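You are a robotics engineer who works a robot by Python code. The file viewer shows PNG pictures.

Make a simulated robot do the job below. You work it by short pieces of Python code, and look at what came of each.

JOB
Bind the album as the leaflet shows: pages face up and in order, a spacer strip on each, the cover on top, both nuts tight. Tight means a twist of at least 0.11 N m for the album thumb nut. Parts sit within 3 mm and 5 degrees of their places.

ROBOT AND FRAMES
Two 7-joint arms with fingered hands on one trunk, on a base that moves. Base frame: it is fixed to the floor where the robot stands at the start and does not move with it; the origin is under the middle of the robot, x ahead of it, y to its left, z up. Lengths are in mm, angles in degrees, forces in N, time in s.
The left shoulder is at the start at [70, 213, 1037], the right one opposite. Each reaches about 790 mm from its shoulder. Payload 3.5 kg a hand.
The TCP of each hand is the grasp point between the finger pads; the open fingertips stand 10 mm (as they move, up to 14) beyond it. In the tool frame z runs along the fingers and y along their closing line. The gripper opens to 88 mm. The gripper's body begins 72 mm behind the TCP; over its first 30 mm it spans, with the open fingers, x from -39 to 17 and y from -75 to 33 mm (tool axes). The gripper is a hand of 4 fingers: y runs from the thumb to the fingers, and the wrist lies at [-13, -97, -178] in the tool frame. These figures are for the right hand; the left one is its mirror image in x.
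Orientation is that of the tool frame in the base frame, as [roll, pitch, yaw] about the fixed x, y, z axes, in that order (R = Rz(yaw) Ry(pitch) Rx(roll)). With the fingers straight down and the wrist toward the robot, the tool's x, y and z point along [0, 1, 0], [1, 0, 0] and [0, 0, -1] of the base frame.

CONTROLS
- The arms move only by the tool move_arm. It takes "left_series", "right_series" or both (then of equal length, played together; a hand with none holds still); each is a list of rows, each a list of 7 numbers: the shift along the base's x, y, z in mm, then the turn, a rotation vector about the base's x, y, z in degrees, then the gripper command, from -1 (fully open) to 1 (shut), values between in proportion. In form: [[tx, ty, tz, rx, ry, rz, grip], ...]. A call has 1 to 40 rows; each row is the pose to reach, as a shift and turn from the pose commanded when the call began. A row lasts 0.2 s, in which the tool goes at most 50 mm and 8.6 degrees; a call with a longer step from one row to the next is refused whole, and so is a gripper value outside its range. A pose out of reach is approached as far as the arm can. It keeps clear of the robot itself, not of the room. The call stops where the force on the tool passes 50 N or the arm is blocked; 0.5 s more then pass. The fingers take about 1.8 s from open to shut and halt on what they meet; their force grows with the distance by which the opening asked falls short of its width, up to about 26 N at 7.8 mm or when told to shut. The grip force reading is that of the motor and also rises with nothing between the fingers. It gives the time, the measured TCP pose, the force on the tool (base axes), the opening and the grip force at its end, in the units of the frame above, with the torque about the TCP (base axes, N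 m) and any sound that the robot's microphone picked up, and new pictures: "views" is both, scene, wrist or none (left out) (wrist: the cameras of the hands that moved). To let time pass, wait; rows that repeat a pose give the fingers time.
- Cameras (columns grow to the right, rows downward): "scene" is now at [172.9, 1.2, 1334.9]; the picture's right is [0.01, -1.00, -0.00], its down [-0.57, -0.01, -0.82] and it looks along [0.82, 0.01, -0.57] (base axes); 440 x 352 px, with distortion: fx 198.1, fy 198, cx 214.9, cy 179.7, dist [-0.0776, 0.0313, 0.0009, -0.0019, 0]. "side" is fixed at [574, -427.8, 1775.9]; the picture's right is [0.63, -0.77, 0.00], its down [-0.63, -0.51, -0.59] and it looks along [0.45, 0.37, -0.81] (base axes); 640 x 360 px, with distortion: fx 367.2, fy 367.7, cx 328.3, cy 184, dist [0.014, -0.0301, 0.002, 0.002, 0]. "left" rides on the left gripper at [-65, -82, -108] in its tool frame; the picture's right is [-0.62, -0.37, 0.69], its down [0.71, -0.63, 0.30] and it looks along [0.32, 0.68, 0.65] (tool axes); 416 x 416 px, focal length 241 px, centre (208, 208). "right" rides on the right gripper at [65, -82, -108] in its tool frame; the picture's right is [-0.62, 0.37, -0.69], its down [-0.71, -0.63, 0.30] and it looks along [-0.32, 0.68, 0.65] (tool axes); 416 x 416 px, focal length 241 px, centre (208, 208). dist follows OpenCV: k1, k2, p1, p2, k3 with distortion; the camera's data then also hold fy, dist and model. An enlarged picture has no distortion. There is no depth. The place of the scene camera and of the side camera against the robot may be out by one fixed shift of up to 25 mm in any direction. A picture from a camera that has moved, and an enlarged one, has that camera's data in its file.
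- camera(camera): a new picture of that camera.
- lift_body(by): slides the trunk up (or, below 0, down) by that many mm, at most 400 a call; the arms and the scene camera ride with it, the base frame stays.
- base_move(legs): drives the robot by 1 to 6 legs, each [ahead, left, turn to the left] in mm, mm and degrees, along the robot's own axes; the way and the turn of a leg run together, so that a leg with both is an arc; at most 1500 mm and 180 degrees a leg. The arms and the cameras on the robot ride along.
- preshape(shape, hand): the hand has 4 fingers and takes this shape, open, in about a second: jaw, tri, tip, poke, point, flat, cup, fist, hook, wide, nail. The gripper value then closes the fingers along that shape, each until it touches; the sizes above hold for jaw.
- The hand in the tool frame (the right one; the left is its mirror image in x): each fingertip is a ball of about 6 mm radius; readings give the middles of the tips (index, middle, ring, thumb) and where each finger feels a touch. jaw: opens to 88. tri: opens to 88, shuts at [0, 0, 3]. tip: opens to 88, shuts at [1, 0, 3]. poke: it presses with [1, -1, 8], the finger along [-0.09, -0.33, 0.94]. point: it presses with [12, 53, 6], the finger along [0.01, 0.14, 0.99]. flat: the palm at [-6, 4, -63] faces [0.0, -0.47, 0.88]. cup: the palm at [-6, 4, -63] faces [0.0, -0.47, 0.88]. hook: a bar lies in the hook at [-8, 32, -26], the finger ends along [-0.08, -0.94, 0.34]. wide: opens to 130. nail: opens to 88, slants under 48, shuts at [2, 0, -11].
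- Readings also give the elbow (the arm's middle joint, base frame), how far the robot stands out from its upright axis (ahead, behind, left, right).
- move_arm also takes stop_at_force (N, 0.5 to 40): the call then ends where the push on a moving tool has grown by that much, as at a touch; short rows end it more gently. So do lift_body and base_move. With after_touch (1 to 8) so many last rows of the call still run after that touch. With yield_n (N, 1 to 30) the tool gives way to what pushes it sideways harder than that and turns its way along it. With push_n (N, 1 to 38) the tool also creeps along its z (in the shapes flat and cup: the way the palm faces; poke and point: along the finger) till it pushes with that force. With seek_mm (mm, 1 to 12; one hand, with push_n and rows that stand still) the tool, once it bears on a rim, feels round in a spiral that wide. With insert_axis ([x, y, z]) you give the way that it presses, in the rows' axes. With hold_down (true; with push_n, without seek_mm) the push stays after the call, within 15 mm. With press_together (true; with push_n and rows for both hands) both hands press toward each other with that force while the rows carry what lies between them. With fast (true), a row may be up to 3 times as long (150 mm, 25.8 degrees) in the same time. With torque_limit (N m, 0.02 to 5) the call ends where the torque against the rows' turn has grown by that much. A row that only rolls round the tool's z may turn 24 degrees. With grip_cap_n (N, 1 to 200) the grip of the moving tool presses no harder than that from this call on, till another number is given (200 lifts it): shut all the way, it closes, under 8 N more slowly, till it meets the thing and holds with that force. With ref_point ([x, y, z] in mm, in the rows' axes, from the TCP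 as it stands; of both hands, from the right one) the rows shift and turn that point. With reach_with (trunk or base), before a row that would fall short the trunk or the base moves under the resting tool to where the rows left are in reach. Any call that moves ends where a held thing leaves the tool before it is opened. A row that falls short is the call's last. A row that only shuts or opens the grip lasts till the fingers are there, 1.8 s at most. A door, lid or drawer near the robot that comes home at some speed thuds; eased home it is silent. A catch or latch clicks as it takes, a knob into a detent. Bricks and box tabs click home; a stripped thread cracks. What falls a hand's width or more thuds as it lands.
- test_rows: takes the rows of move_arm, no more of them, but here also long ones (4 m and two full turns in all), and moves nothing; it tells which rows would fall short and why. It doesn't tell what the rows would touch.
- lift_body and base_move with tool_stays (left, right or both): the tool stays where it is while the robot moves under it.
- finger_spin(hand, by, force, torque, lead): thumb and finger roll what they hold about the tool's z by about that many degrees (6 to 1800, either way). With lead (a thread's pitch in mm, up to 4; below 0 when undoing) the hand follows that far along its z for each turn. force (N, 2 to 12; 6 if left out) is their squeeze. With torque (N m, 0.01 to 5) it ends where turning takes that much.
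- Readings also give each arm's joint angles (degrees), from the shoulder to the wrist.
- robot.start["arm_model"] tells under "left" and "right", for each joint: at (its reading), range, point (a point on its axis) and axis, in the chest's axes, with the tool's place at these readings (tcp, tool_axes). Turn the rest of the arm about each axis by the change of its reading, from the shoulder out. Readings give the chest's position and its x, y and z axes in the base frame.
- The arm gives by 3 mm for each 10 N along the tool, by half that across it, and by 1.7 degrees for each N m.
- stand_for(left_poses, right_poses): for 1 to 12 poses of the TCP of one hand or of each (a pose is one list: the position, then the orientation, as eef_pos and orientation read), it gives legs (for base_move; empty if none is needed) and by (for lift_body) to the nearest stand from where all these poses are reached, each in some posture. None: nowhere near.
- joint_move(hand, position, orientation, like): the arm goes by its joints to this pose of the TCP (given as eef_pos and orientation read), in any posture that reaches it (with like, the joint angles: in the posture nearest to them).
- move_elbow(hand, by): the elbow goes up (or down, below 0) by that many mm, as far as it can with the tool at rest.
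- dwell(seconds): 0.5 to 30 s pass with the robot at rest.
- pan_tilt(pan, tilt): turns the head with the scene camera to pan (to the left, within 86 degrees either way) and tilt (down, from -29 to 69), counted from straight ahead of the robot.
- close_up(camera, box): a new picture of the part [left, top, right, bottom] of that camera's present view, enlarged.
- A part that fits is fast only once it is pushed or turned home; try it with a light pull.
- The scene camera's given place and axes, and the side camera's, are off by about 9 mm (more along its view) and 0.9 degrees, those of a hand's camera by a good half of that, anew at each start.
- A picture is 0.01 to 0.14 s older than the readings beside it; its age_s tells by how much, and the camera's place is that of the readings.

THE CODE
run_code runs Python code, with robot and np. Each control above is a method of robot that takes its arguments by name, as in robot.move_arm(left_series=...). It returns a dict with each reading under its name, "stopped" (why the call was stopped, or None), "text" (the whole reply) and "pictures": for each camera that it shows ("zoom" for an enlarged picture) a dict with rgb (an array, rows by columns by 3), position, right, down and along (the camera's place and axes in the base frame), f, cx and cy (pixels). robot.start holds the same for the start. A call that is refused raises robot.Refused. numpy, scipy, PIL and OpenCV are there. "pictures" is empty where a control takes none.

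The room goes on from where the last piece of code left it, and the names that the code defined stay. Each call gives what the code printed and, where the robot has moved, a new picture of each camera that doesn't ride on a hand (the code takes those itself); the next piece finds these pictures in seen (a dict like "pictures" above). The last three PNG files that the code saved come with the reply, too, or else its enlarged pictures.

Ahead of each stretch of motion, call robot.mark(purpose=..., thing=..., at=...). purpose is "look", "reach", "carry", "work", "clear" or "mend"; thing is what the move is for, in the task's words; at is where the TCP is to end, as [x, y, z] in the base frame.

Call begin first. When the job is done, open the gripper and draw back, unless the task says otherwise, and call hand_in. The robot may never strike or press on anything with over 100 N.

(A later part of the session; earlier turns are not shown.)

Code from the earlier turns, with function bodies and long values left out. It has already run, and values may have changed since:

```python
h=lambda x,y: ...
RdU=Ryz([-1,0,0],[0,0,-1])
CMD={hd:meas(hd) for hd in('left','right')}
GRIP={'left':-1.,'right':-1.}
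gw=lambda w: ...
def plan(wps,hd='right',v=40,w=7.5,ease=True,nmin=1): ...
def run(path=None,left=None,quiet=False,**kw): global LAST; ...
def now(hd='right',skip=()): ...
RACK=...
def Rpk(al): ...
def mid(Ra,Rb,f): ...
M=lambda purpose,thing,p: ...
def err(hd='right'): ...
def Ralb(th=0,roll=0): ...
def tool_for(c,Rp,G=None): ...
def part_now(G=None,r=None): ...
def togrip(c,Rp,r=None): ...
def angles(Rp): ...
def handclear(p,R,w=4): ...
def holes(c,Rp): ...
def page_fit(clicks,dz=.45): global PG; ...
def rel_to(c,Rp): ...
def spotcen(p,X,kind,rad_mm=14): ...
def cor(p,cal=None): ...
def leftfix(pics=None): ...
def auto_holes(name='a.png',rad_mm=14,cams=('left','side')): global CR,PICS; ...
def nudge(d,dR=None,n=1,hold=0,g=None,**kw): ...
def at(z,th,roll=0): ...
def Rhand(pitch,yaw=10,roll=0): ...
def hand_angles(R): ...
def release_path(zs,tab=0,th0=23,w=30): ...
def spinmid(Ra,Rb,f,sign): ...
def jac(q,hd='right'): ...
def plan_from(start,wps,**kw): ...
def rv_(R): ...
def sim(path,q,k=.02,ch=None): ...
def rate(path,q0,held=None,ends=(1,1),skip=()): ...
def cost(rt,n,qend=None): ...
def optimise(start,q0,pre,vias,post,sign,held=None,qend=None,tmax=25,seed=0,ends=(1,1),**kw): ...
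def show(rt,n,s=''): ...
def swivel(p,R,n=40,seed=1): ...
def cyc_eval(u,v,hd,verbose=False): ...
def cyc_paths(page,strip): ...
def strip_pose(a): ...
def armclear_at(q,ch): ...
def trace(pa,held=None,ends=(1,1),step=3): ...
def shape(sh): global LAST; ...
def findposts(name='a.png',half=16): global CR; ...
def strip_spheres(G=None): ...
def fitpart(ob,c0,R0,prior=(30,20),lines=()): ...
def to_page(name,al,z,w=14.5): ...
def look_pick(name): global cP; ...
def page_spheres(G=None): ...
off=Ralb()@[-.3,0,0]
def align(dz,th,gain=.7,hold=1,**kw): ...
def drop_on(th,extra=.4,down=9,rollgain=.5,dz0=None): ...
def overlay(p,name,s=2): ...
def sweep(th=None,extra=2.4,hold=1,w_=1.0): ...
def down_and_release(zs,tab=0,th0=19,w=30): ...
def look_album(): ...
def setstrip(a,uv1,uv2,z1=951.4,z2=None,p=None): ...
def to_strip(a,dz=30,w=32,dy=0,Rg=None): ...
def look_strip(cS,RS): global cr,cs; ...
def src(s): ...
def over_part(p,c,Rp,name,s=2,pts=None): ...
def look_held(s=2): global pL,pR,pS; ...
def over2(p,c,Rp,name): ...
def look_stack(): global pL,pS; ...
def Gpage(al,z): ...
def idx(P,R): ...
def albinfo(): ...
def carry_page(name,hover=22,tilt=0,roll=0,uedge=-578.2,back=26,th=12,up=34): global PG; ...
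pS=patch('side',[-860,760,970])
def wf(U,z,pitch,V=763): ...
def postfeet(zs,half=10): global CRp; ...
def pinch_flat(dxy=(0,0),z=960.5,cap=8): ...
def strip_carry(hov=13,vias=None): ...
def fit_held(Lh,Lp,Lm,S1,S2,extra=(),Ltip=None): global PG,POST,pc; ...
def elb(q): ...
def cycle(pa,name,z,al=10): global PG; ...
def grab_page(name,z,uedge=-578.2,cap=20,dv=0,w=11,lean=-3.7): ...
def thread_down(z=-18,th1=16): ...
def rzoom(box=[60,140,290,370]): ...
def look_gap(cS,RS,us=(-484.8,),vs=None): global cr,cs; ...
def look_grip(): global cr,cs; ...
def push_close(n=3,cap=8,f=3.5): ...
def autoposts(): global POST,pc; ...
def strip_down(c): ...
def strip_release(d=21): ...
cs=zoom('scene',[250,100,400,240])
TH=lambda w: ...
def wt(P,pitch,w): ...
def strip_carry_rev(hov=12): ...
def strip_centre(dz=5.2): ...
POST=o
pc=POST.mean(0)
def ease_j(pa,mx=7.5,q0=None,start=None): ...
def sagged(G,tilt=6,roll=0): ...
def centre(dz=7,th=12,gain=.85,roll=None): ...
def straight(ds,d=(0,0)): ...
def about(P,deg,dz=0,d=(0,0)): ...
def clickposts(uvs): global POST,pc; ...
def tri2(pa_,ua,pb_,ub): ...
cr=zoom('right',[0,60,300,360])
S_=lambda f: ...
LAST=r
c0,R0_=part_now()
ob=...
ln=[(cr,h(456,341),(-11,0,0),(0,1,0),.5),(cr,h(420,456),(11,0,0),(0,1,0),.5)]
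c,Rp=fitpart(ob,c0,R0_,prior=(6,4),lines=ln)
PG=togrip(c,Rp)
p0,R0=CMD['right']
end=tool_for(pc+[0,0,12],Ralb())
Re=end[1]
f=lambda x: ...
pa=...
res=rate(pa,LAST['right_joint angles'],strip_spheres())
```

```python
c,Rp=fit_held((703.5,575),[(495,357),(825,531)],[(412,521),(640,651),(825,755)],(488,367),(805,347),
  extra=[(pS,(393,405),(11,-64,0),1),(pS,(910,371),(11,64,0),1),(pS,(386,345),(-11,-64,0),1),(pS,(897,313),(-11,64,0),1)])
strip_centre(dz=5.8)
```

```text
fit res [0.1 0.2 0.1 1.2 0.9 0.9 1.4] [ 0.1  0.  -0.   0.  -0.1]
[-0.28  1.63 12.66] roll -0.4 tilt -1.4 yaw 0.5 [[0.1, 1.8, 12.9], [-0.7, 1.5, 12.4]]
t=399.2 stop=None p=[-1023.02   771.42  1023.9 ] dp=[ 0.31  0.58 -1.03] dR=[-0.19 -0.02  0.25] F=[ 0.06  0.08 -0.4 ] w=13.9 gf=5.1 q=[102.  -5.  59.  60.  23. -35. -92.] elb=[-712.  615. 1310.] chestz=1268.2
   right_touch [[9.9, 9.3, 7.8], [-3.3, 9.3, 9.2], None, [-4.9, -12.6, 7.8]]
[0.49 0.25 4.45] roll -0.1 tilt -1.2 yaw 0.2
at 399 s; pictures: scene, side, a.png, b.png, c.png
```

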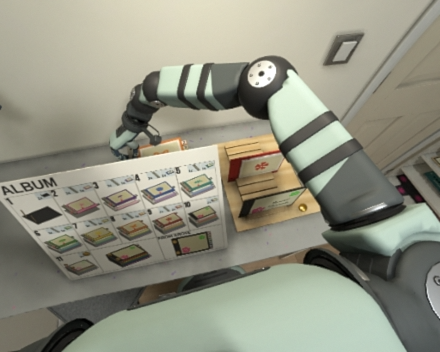

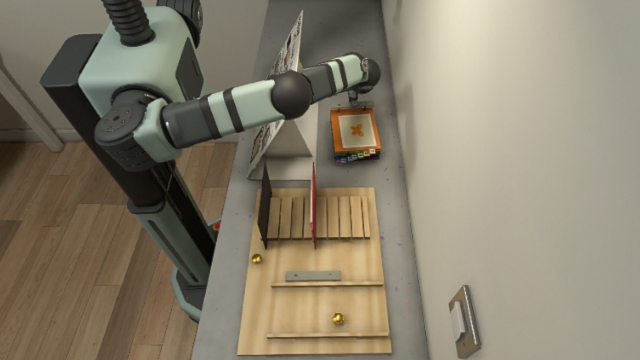

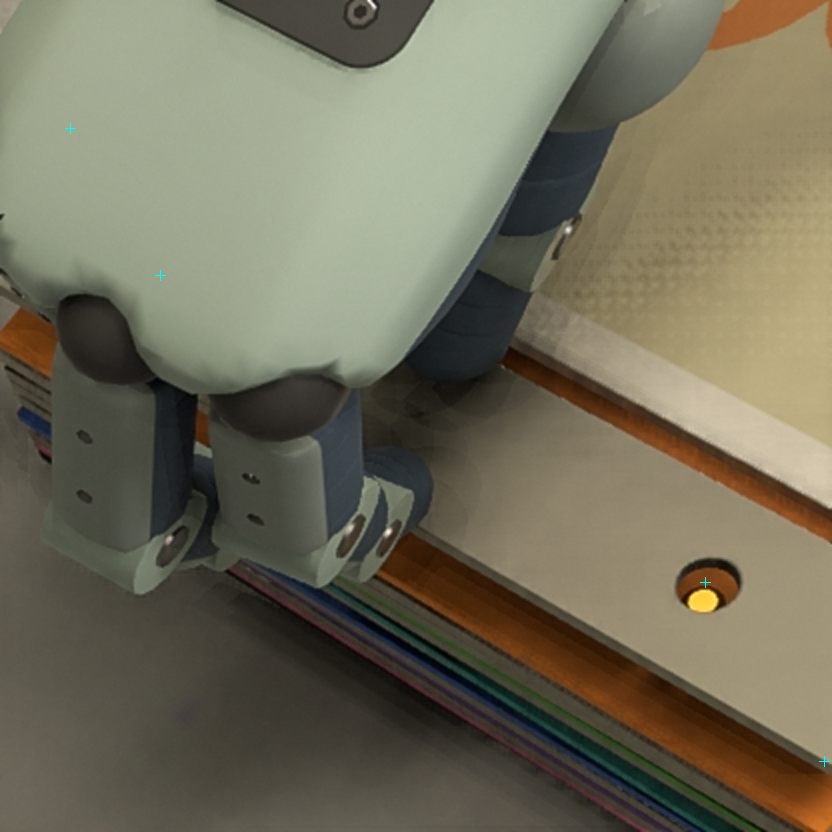

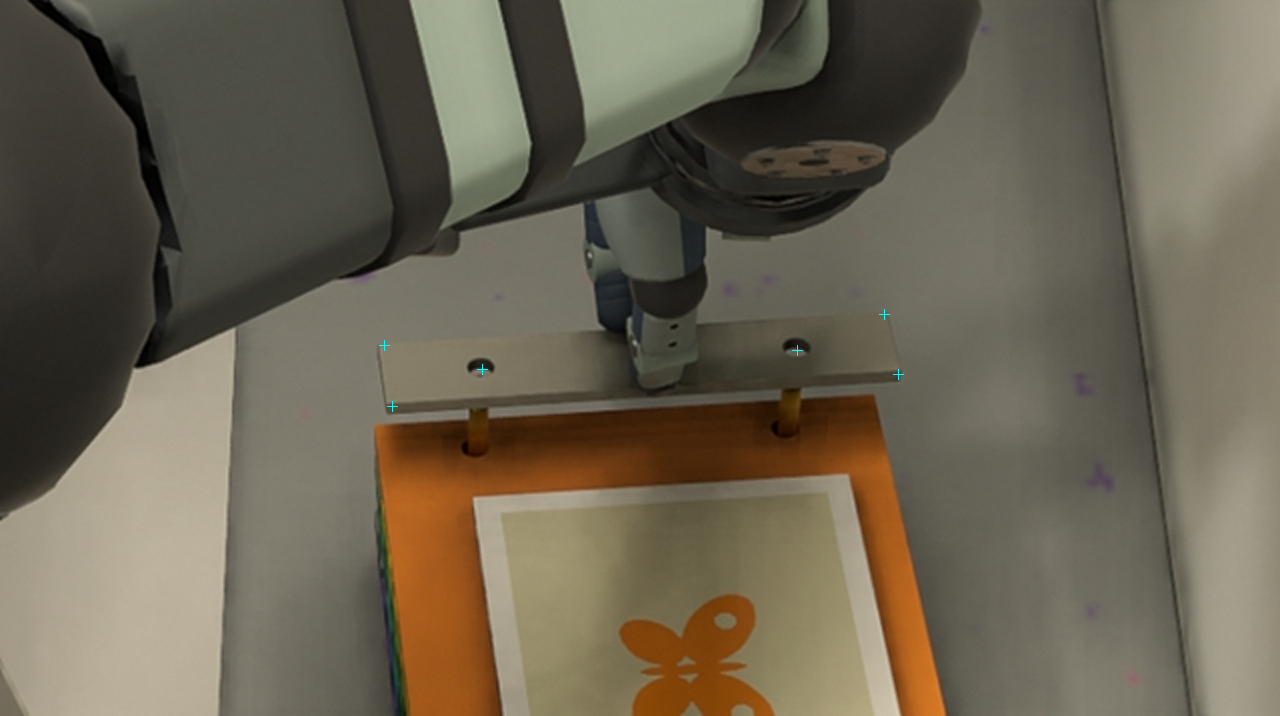

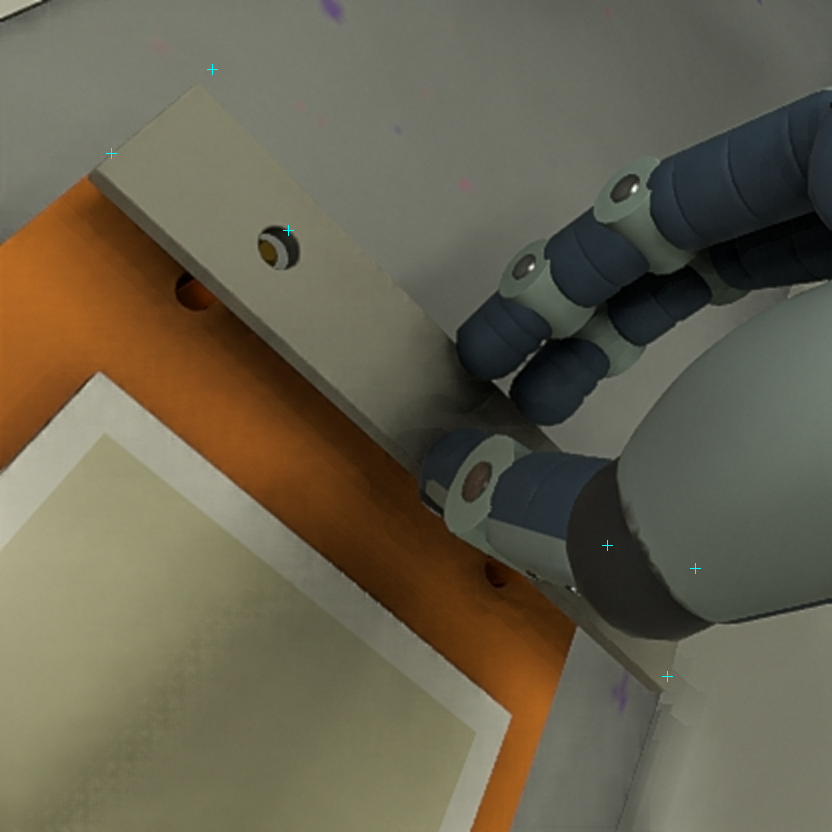

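```python
c,Rp=fit_held((708.5,585),[(505,368),(825,539)],[(422,527),(640,652),(825,757)],(481,367),(796,347),
  extra=[(pS,(386,405),(11,-64,0),1),(pS,(901,371),(11,64,0),1),(pS,(378,345),(-11,-64,0),1),(pS,(889,313),(-11,64,0),1)],Ltip=(703,600))
if np.abs((holes(c,Rp)-POST)[:,:2]).max()<1.1: strip_down(c)
```

```text
front tip moved [0.03 0.04 0.  ]
  fit res [0.2 0.1 0.1 1.1 1.1 1.2 1.8] [ 0.1  0.  -0.  -0.1 -0.2]
[ 0.21 -0.23  5.13] roll -0.3 tilt -2.9 yaw 0.4 [[0.5, -0.1, 5.3], [-0.1, -0.4, 4.9]]
t=400.5 stop=None p=[-1024.49   770.3   1005.3 ] dp=[-1.01 -0.55 -1.5 ] dR=[-0.09 -0.02  0.25] F=[-0.85 -0.85  0.2 ] w=13.9 gf=4.5 q=[100.  -6.  58.  59.  22. -34. -92.] elb=[-716.  614. 1302.] chestz=1268.2
   right_touch [[9.4, 9.1, 9.0], [-4.3, 9.3, 8.4], None, [-4.7, -13.4, 8.6]]
  clear hand {'wall': 87, 'leaf': 94, 'rib': 72, 'rack': 167, 'board': 213, 'table': 59, 'switch': 509} arm {'wall': 85, 'leaf': 26, 'rib': 88, 'rack': 132, 'board': 225, 'table': 202, 'switch': 370}
at 400 s; pictures: scene, side, a.png, b.png
```

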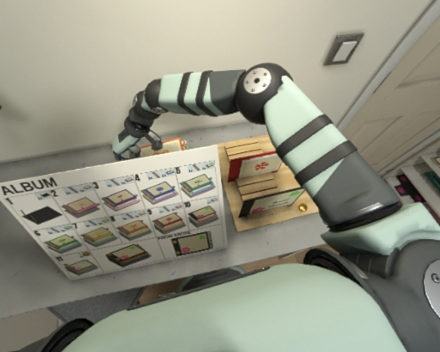

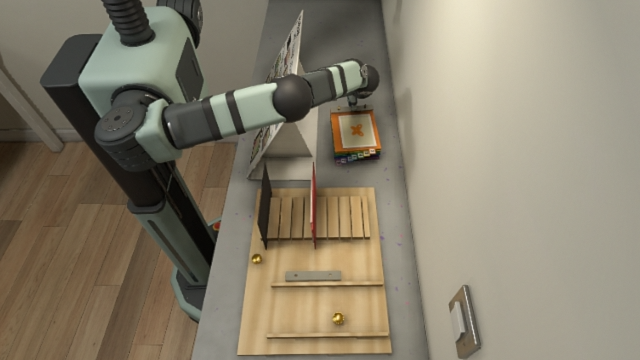

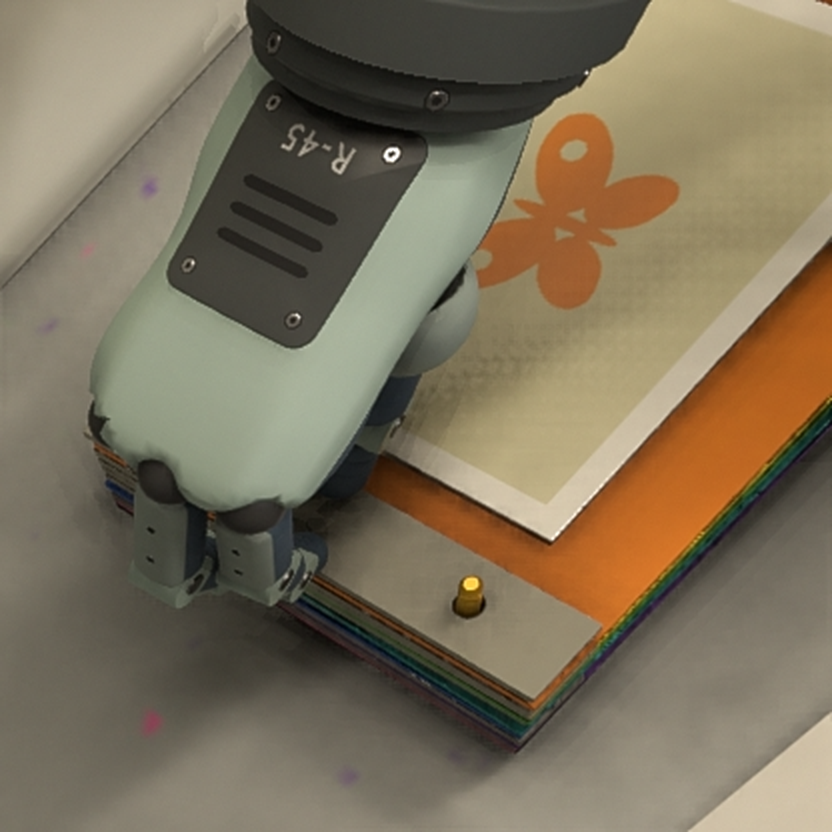

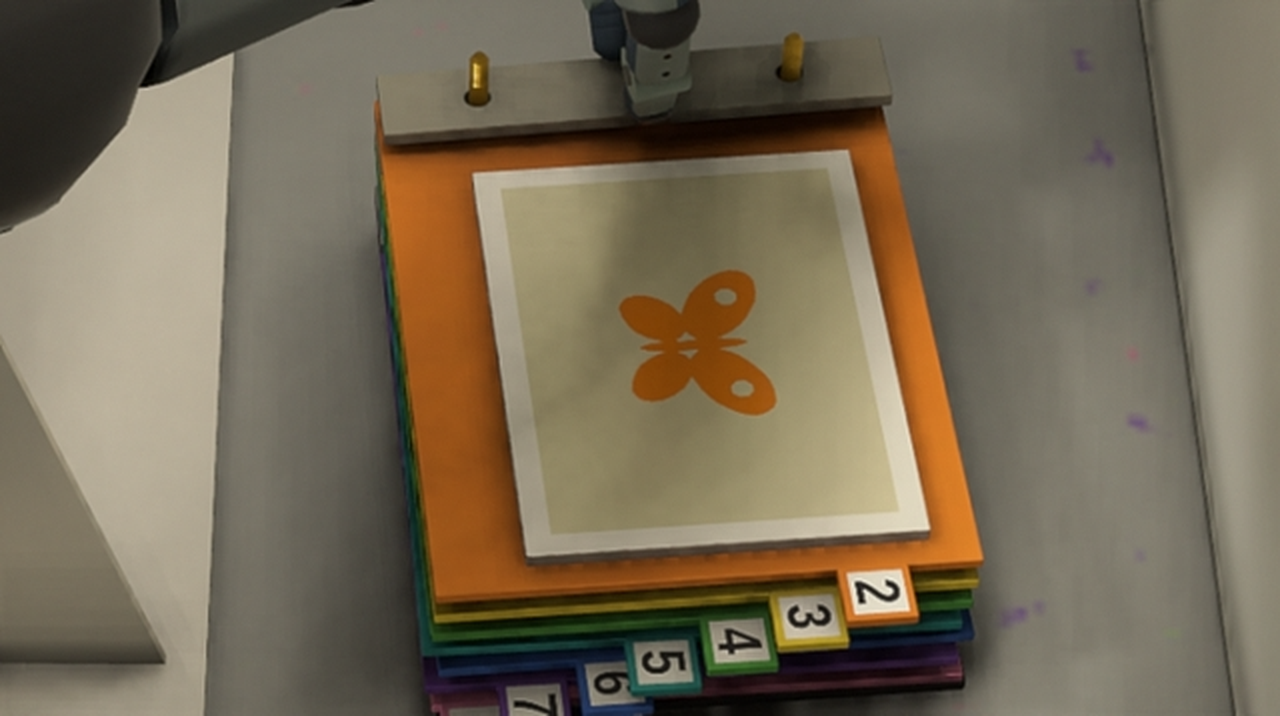

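```python
M('clear','spacer strip',CMD['right'][0]);r=run([CMD['right']+(gw(29),)]);look_stack()
pa=to_page('red',10,1011);pb=ease_j(pa);cycle(pb,'red',1011)
```

```text
t=401.6 stop=None p=[-1024.2    770.32  1005.2 ] dp=[-0.73 -0.53 -1.6 ] dR=[-0.19 -0.02  0.25] F=[ 0.1  -0.35  0.2 ] w=26.4 gf=0.1 q=[100.  -6.  58.  59.  22. -34. -92.] elb=[-716.  614. 1302.] chestz=1268.2
   left_mean force [0.25, 0.07, -0.36]
   right_mean force [-0.1, -0.13, -0.16]
 steps [3, 5, 8, 9, 8, 9, 10, 9, 8, 7, 7, 6, 6, 5, 5, 6, 7, 12, 22, 20]
reach 26 rows; margin 18.0 err 3 step 13 {'wall': 74, 'leaf': 63, 'rib': 87, 'rack': 17, 'board': 26, 'table': 51, 'switch': 159} end q [141.  98.  -5.  94. -21. -49. -30.]
   elbow [-362.  334. 1218.]
grab 6 rows; margin 23.0 err 0 step 2 {'wall': 206, 'leaf': 227, 'rib': 198, 'rack': 999, 'board': 17, 'table': 42, 'switch': 240} end q [147. 100.  -9. 103. -14. -40. -36.]
carry 22 rows; margin 12.0 err 45 step 38 {'wall': 16, 'leaf': 119, 'rib': 111, 'rack': 149, 'board': 87, 'table': 91, 'switch': 152} end q [116.  11.  20.  78. -26. -47.  98.]
   elbow [-616.  606. 1370.]
at 402 s; pictures: scene, side, a.png, b.png
```

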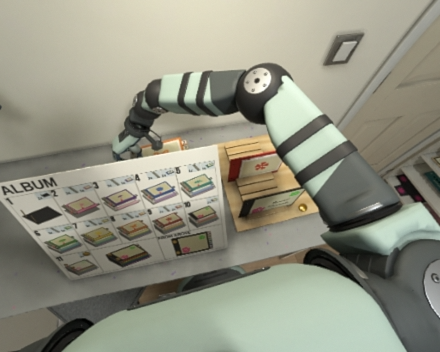

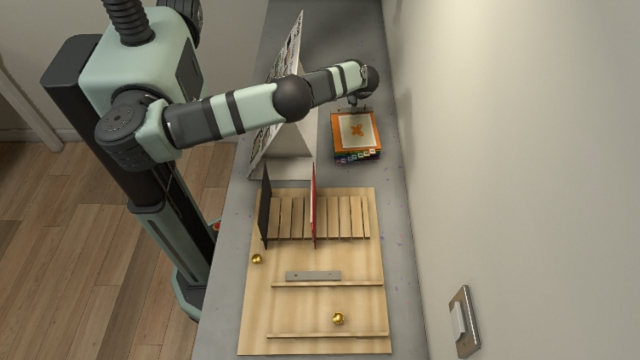

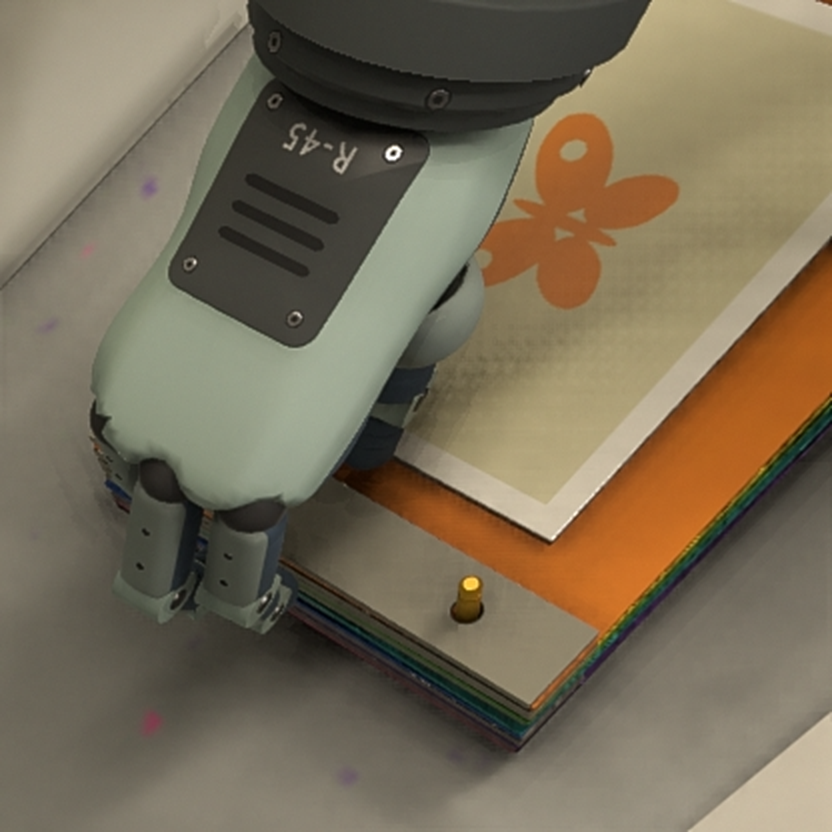

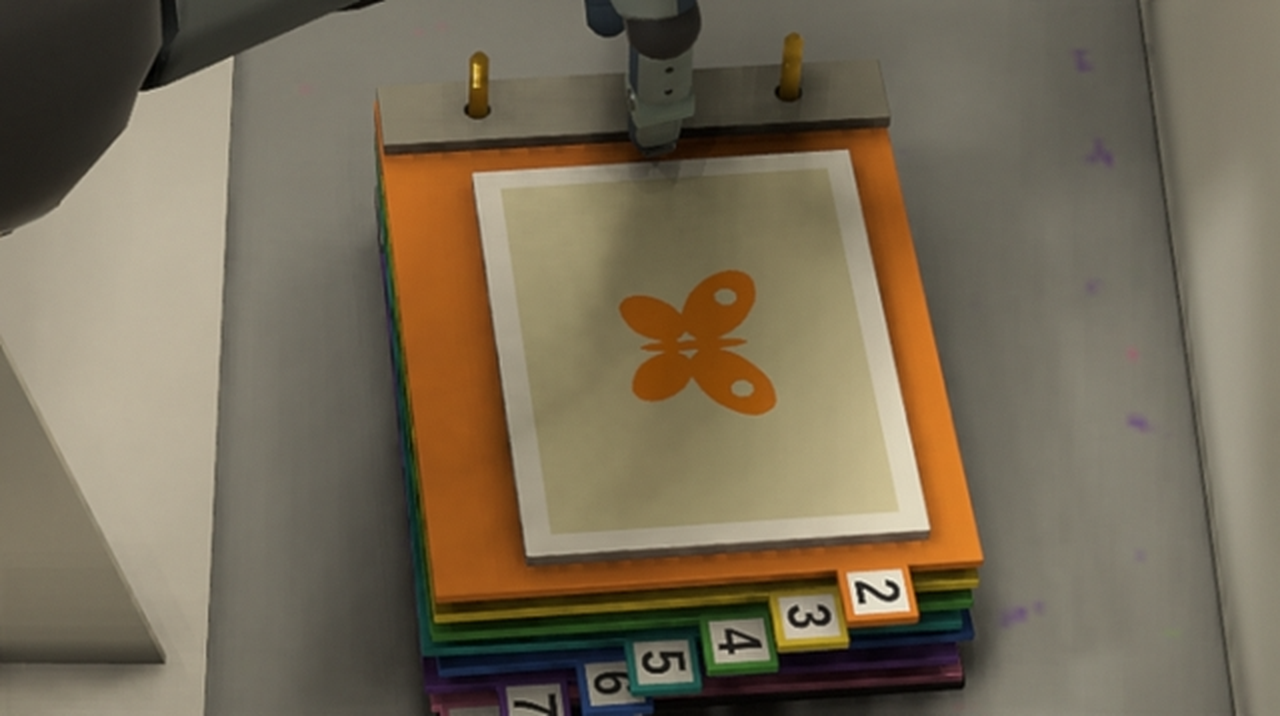

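```python
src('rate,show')
import itertools,time
def reach_var(name,al,z,dv1,dv2,z2,u2,f2,w=14.5):
    p0,R0=CMD['right'];v=RACK[name]-1.0;Rp_=Rpk(al);g0=GRIP['right'];g=gw(w)
    return plan([(np.r_[p0[:2]+[4,0],1045],R0,g0),([-905,772,1118],mid(R0,Rp_,.1),g),([-700,(770+v)/2+dv1,1135],mid(R0,Rp_,.45),g),([u2,v+dv2,z2],mid(R0,Rp_,f2),g),([-524,v,z+55],Rp_,g),([-538,v,z+3],Rp_,g)],v=44,w=8)
def carry_var(name,al,z,zb=32,back=26,vs=0):
    p0=np.array([-589.5,RACK[name],z]);R0=Rpk(al);G_=Gpage(al,z);zt=1077+(z-947)+34
    h1=tool_for(pc+[150,-8,122],Ralb(10),G_);end=tool_for(pc+[0,0,22],Ralb(12),G_)
    return (p0,R0),plan_from((p0,R0),[(p0+[back*.7,0,6],R0),(p0+[back,0,zb],R0),(np.r_[p0[:2]+[back,vs*.7],zt-75],R0),(np.r_[p0[0]+back-6,p0[1]+vs+.06*(h1[0][1]-p0[1]),zt-30],R0),([-625,p0[1]+.6*(h1[0][1]-p0[1]),1160],mid(R0,h1[1],.55)),h1,tool_for(pc+[50,0,70],Ralb(11),G_),end],v=36,w=7.8)
def stepof(q0,r): return np.abs(np.diff(np.vstack([q0,r['Q']]),axis=0)).max()
t0=time.time();q0=LAST['right_joint angles']
for al,dv2,z2 in [(10,8,1115),(10,40,1115),(10,70,1105),(10,-25,1125),(16,8,1115),(16,50,1105),(4,8,1115),(4,50,1105)]:
    pa=reach_var('red',al,1011,10+dv2*.4,dv2,z2,-555,.85);r1=rate(pa,q0)
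    s,pc_=carry_var('red',al,1011);pg_=plan_from(pa[-1][:2],[s],v=13);r2=rate(pg_,r1['Q'][-1],ends=(0,0),skip=tuple(RACK));r3=rate(pc_,r2['Q'][-1],ends=(8,0),skip=('red',))
    print(al,dv2,z2,'reach',round(stepof(q0,r1)),np.round(r1['Q'][-1]),'carry',round(stepof(r2['Q'][-1],r3)),np.round(r3['Q'][-1]))
print(time.time()-t0)
```

```text
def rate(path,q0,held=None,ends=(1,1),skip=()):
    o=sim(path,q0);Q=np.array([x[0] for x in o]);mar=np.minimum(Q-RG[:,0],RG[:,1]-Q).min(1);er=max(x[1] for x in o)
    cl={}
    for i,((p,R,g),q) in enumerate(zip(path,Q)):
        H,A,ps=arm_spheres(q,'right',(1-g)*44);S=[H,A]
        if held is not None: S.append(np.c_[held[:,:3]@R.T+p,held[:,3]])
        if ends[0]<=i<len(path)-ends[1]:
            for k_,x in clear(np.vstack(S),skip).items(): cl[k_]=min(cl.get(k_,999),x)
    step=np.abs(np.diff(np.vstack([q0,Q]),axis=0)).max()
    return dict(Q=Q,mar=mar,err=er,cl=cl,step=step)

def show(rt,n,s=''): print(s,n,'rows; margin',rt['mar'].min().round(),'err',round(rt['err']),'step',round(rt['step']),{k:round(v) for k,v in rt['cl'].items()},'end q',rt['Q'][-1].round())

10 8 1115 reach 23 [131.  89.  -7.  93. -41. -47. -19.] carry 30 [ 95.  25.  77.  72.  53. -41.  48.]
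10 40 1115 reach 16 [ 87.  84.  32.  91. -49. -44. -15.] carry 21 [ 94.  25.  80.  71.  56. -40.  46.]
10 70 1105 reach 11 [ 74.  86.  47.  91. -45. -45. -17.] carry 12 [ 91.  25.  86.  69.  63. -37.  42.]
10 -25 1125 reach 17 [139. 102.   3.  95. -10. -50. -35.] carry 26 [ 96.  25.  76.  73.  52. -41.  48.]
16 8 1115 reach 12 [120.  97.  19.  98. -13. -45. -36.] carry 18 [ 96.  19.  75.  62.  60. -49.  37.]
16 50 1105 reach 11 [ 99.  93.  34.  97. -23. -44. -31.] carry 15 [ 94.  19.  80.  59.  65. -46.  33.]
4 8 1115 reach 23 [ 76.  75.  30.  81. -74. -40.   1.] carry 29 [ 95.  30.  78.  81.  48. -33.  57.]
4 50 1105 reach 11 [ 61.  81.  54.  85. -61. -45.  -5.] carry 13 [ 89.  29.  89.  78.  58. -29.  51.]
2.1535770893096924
at 402 s; pictures: none, as the robot has not moved
```

```python
pa=reach_var('red',10,1011,40,75,1100,-560,.85);pb=ease_j(pa);trace(pb)
```

```text
steps [3, 4, 7, 8, 7, 8, 8, 8, 7, 6, 5, 4, 5, 5, 6, 7, 7, 6, 7, 9, 10, 6]
 23 rows; margin 18.0 err 0 step 8 {'wall': 73, 'leaf': 61, 'rib': 85, 'rack': 20, 'board': 35, 'table': 60, 'switch': 123} end q [ 72.  86.  49.  91. -44. -45. -18.]
    [-1022.   771.  1028.] [102.  -5.  58.  60.  22. -35. -91.]
    [-947.  772. 1105.] [111.  12.  62.  76.  23. -37. -86.]
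    [-840.  769. 1126.] [112.  34.  63.  87.  22. -41. -81.]
    [-732.  758. 1134.] [110.  56.  63.  92.  19. -47. -74.]
    [-651.  749. 1131.] [103.  70.  65.  91.  14. -53. -62.]
    [-588.  740. 1113.] [ 92.  80.  68.  89.   1. -54. -44.]
    [-535.  686. 1084.] [ 81.  93.  65.  95. -17. -52. -27.]
    [-533.  657. 1029.] [ 75.  90.  52.  94. -39. -47. -19.]
  test: every row is in reach
at 402 s; pictures: scene, side
```

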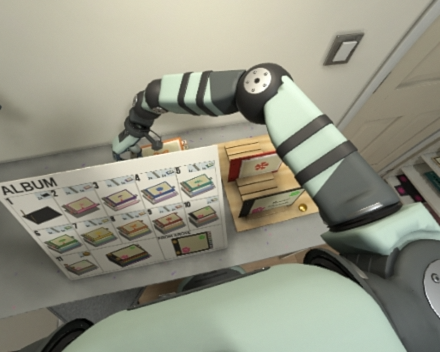

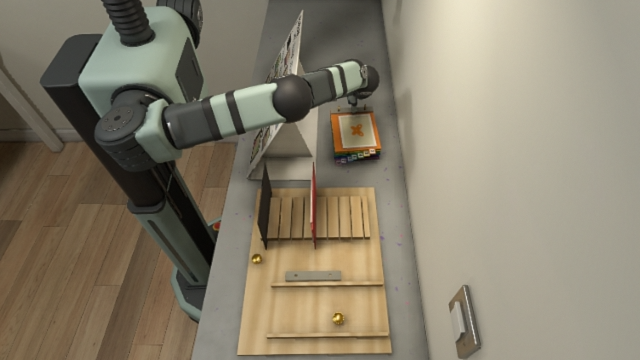

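```python
M('reach','red page 1',[-590,658,1011]);r=run(pb,grip_cap_n=20);look_pick('red');autoposts();albinfo()
```

```text
t=407.4 stop=None p=[-538.83  657.92 1011.  ] dp=[-0.83  0.62 -3.  ] dR=[0.05 0.1  0.31] F=[0.7  0.06 0.  ] w=15.2 gf=0.0 q=[ 66.  86.  57.  92. -43. -46. -19.] elb=[-362.  370. 1239.] chestz=1269.0
 posts moved [[0.3, 0.5, 0.0], [0.1, 0.4, 0.0]] d 80.2
yaw 4.4 shift [-32.08   0.83] 32.1 [[-1018.87   729.98  1010.4 ]
 [-1025.07   809.93  1010.4 ]]
at 407 s; pictures: scene, side, b.png
```

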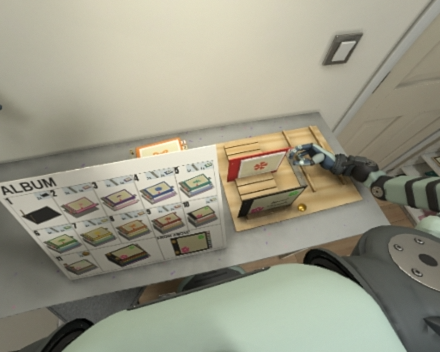

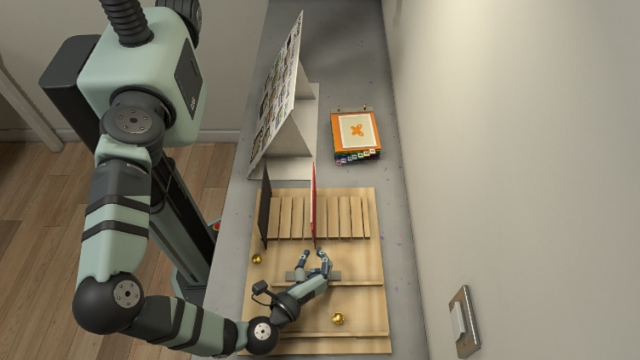

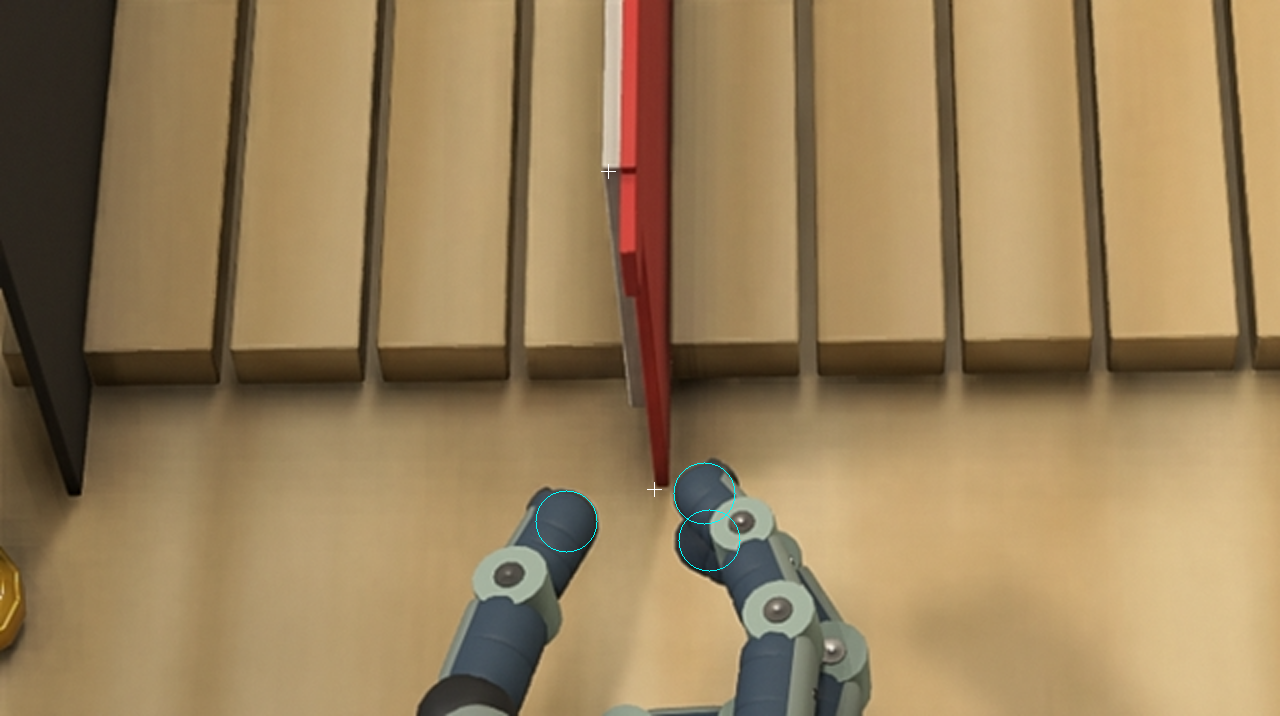

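```python
r=grab_page('red',1011,uedge=-581.5,lean=-1.3,w=13.5);look_pick('red')
```

```text
t=408.9 stop=None p=[-592.5   658.23 1012.4 ] dp=[-1.33  0.79 -1.6 ] dR=[0.07 0.   0.21] F=[0.31 0.52 0.2 ] w=14.8 gf=0.1 q=[ 68.  87.  56. 103. -35. -37. -28.] elb=[-362.  370. 1239.] chestz=1269.0
t=410.0 stop=None p=[-592.56  658.16 1012.6 ] dp=[-1.39  0.71 -1.4 ] dR=[0.07 0.1  0.21] F=[0.99 0.08 0.3 ] w=3.7 gf=20.0 q=[ 68.  87.  56. 103. -35. -37. -27.] elb=[-362.  370. 1239.] chestz=1269.0
   left_mean force [0.17, 0.08, 0.13]
   right_mean force [0.15, -0.4, -0.14]
   right_touch [[7.3, 2.6, 3.3], [-7.1, 3.4, 2.6], None, [0.1, -3.8, 1.8]]
[[7.4, 6.7, 2.5], [-7.9, 6.9, 2.3], [-20.7, -5.6, -48.6], [-0.1, -8.8, 2.3]]
at 410 s; pictures: scene, side, b.png
```

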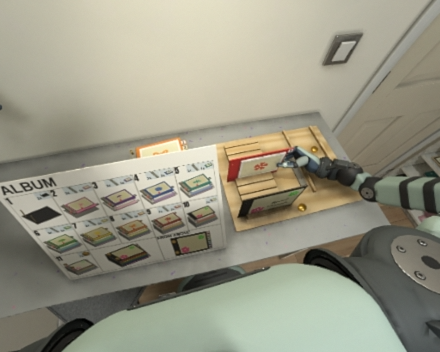

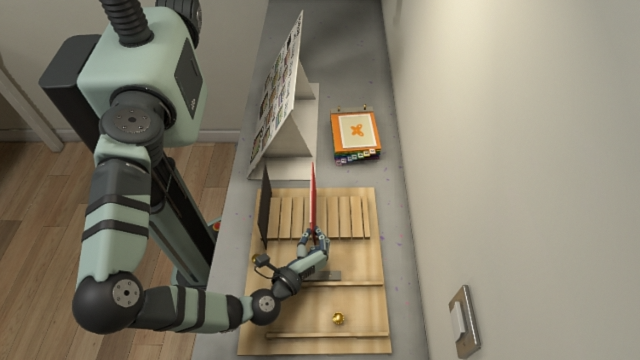

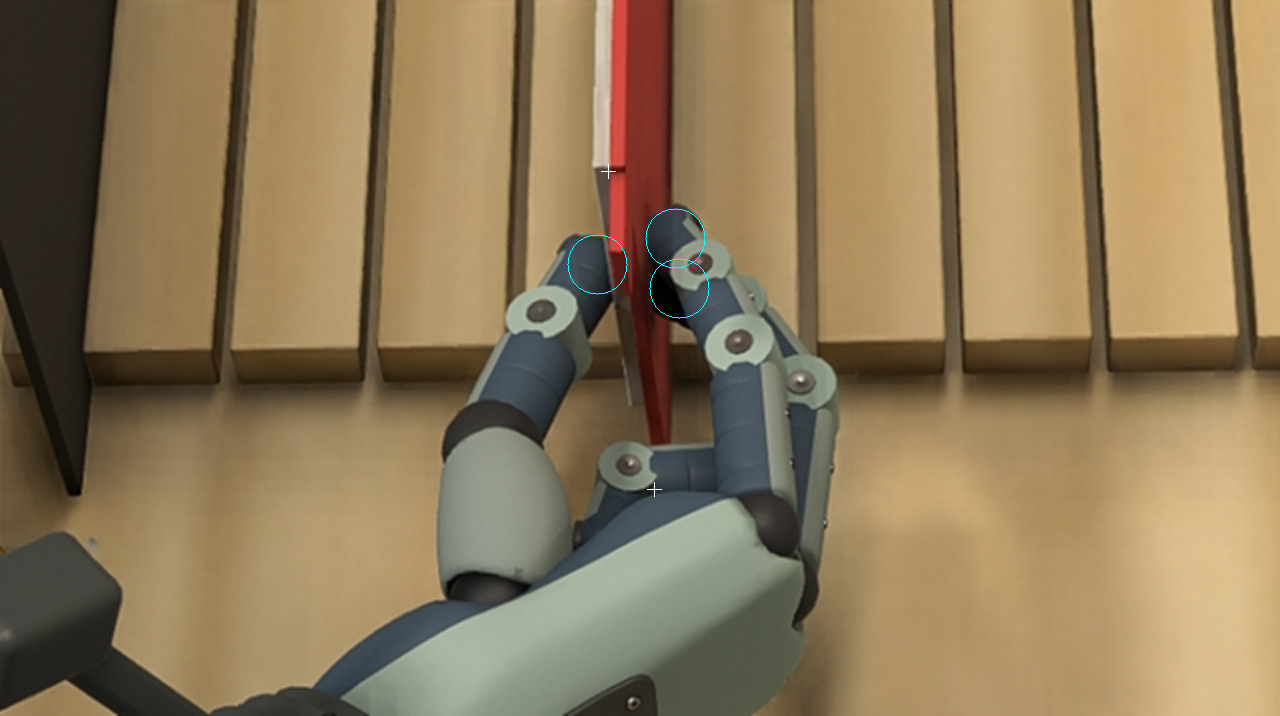

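```python
YAWG=2.5
pa=carry_page('red',uedge=-579,tilt=1.5,up=0,hover=24);pb=ease_j(pa);trace(pb,page_spheres(),ends=(6,0),step=0)
```

```text
24 rows; margin 4.0 err 0 step 10 {'wall': 18, 'leaf': 79, 'rib': 59, 'rack': 109, 'board': 88, 'table': 90, 'switch': 149} end q [ 88.  26.  90.  70.  63. -33.  43.]
  test: every row is in reach
 steps [2, 1, 3, 4, 6, 10, 8, 10, 10, 10, 9, 9, 8, 7, 7, 7, 7, 8, 6, 6, 5, 4, 3, 2]
 26 rows; margin 5.0 err 0 step 8 {'wall': 18, 'leaf': 81, 'rib': 59, 'rack': 97, 'board': 88, 'table': 90, 'switch': 149} end q [ 88.  26.  90.  70.  62. -33.  43.]
  test: every row is in reach
at 410 s; pictures: scene, side
```

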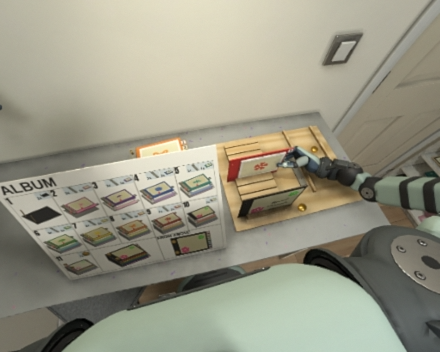

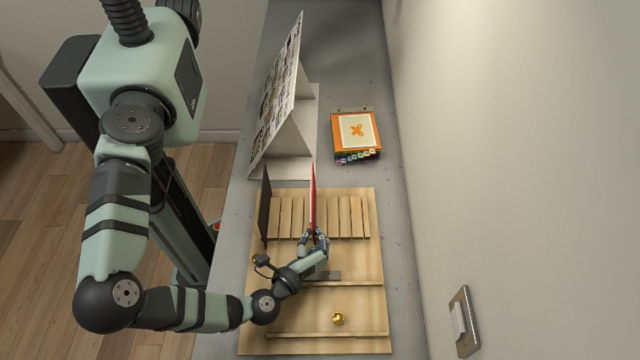

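```python
M('carry','red page 1',pb[-1][0]-[0,0,35]);r=run(pb);now();PG0=PG;cl=auto_holes(rad_mm=20);print(cl)
```

```text
t=415.7 stop=None p=[-883.83  781.98 1064.  ] dp=[-3.84  1.02  0.05] dR=[-0.06  0.01 -0.33] F=[ 0.56 -0.73 -0.5 ] w=2.8 gf=19.8 q=[ 91.  27.  85.  75.  56. -35.  49.] elb=[-553.  607. 1270.] chestz=1267.0
   right_touch [[5.6, 5.0, 2.9], [-10.8, 2.8, 3.1], None, [0.0, -2.9, 1.6]]
  clear hand {'wall': 22, 'leaf': 147, 'rib': 114, 'rack': 218, 'board': 90, 'table': 95, 'switch': 313} arm {'wall': 65, 'leaf': 126, 'rib': 147, 'rack': 130, 'board': 185, 'table': 210, 'switch': 252}
 scores [19.7, 24.5, 3.9, 4.1]
[(177.0, 194.0), (216.0, 228.0), (234.0, 156.0), (224.0, 267.0)]
at 416 s; pictures: scene, side, a.png
```

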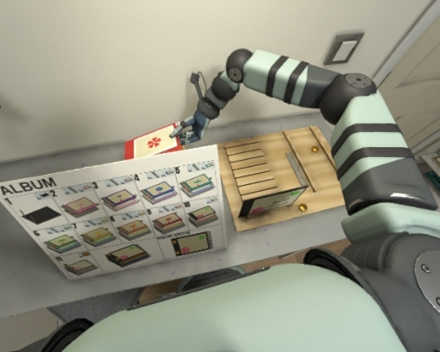

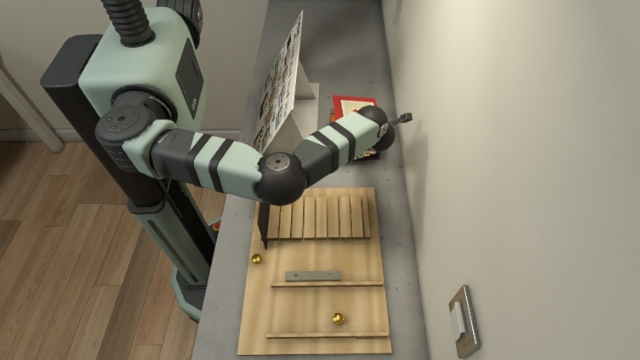

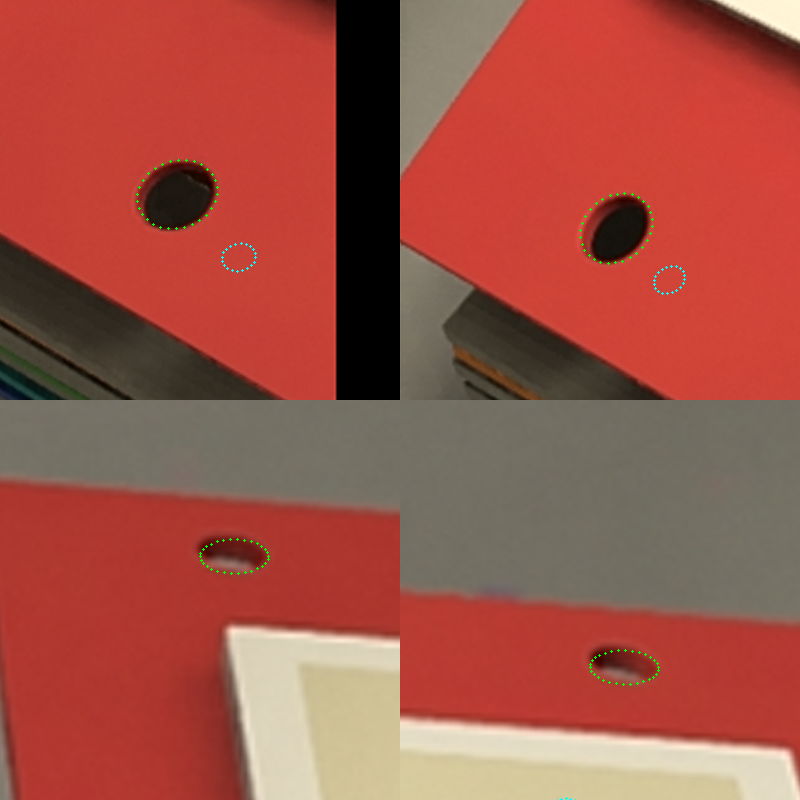

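```python
cl[2]=(232,153);cl[3]=(223,264);c,Rp=page_fit(cl)
w=rel_to(pc+off+[0,0,9],Ralb(11,-1));print({k:round(v) for k,v in handclear(w[0]+err(),w[1]).items()},hand_angles(w[1]))
```

```text
d=80.1 roll -9.4 tilt 12.6 yaw -0.2 holes-posts [[-5.8, 3.1, 27.5], [-2.6, 2.2, 14.8]] moved in grip [-0.3  0.9 -2.9] tcp in page [146.3  -1.2   0.5]
{'wall': 36, 'leaf': 149, 'rib': 111, 'rack': 210, 'board': 70, 'table': 75, 'switch': 308} (np.float64(9.806266034847004), np.float64(7.972995419887091), np.float64(7.23050851104757))
at 416 s; pictures: none, as the robot has not moved
```

```python
r=centre(8.5,11,gain=1.0,roll=-1);now();cl=auto_holes(rad_mm=16);c,Rp=page_fit(cl)
```

```text
shift [  4.72  -2.14 -16.7 ] turn [8.09 2.16 1.93] rack 210 wall 36
t=418.0 stop=None p=[-877.12  779.85 1046.7 ] dp=[-1.85  1.02 -0.56] dR=[ 0.01  0.29 -0.5 ] F=[-0.04 -0.36 -0.9 ] w=3.2 gf=19.9 q=[ 88.  32.  85.  81.  49. -29.  44.] elb=[-530.  597. 1258.] chestz=1267.0
   right_touch [[5.3, 3.8, 3.1], [-8.0, 4.3, 2.6], None, [-0.3, -3.2, 1.8]]
  clear hand {'wall': 38, 'leaf': 148, 'rib': 110, 'rack': 207, 'board': 69, 'table': 75, 'switch': 305} arm {'wall': 79, 'leaf': 129, 'rib': 142, 'rack': 120, 'board': 165, 'table': 190, 'switch': 246}
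 scores [21.9, 12.7, 3.8, 3.9]
 d=80.2 roll 6.4 tilt 8.4 yaw -2.2 holes-posts [[0.1, 5.8, 10.2], [1.9, 5.4, 19.1]] moved in grip [-0.5  5.   6.2] tcp in page [145.5  -1.3   0.5]
at 418 s; pictures: scene, side, a.png
```

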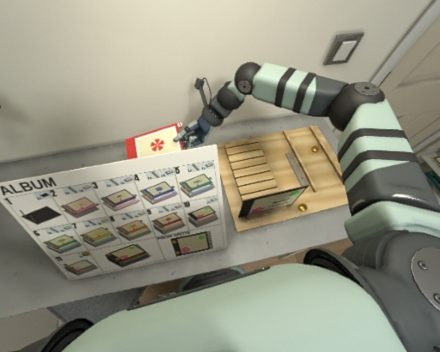

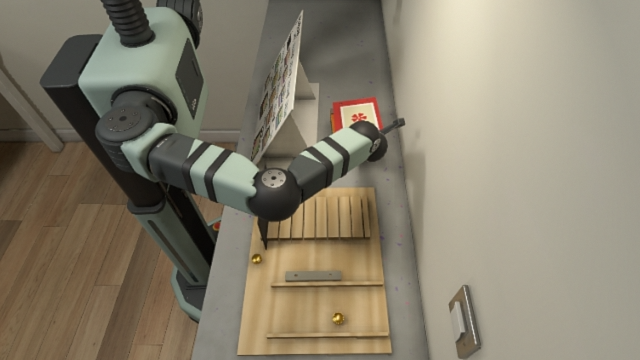

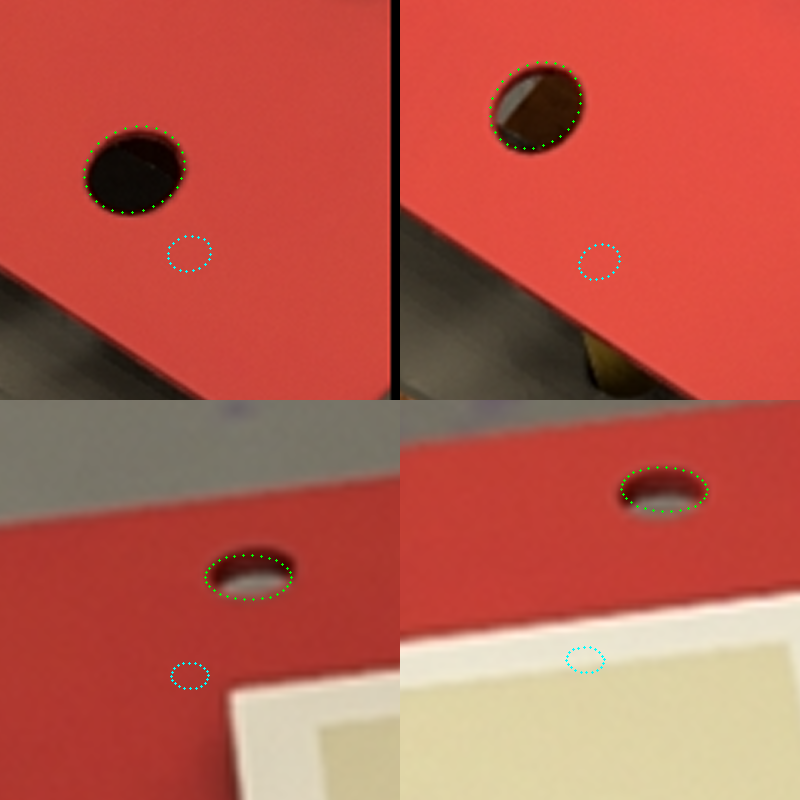

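```python
r=centre(7,10,gain=1.0,roll=.8);now();cl=auto_holes(rad_mm=16);c,Rp=page_fit(cl)
```

```text
shift [-2.25 -0.12 -3.57] turn [-5.46 -1.91  1.27] rack 219 wall 22
t=419.1 stop=None p=[-878.16  778.63 1044.  ] dp=[-0.64 -0.08  0.31] dR=[ 0.16  0.34 -0.24] F=[ 0.05  0.22 -0.8 ] w=2.6 gf=19.9 q=[ 90.  27.  82.  74.  53. -35.  43.] elb=[-548.  609. 1264.] chestz=1267.0
   right_touch [[4.7, 3.7, 3.0], [-8.3, 3.0, 3.7], None, [-0.4, -3.4, 1.7]]
  clear hand {'wall': 26, 'leaf': 155, 'rib': 107, 'rack': 216, 'board': 69, 'table': 74, 'switch': 308} arm {'wall': 64, 'leaf': 128, 'rib': 143, 'rack': 125, 'board': 165, 'table': 190, 'switch': 250}
 scores [19.7, 20.3, 6.2, 5.9]
 d=80.1 roll -0.2 tilt 10.5 yaw 0.5 holes-posts [[0.9, -1.9, 6.6], [0.2, -2.0, 6.4]] moved in grip [-0.4 -0.2 -1.5] tcp in page [146.2  -1.8   0.5]
at 419 s; pictures: scene, side, a.png
```

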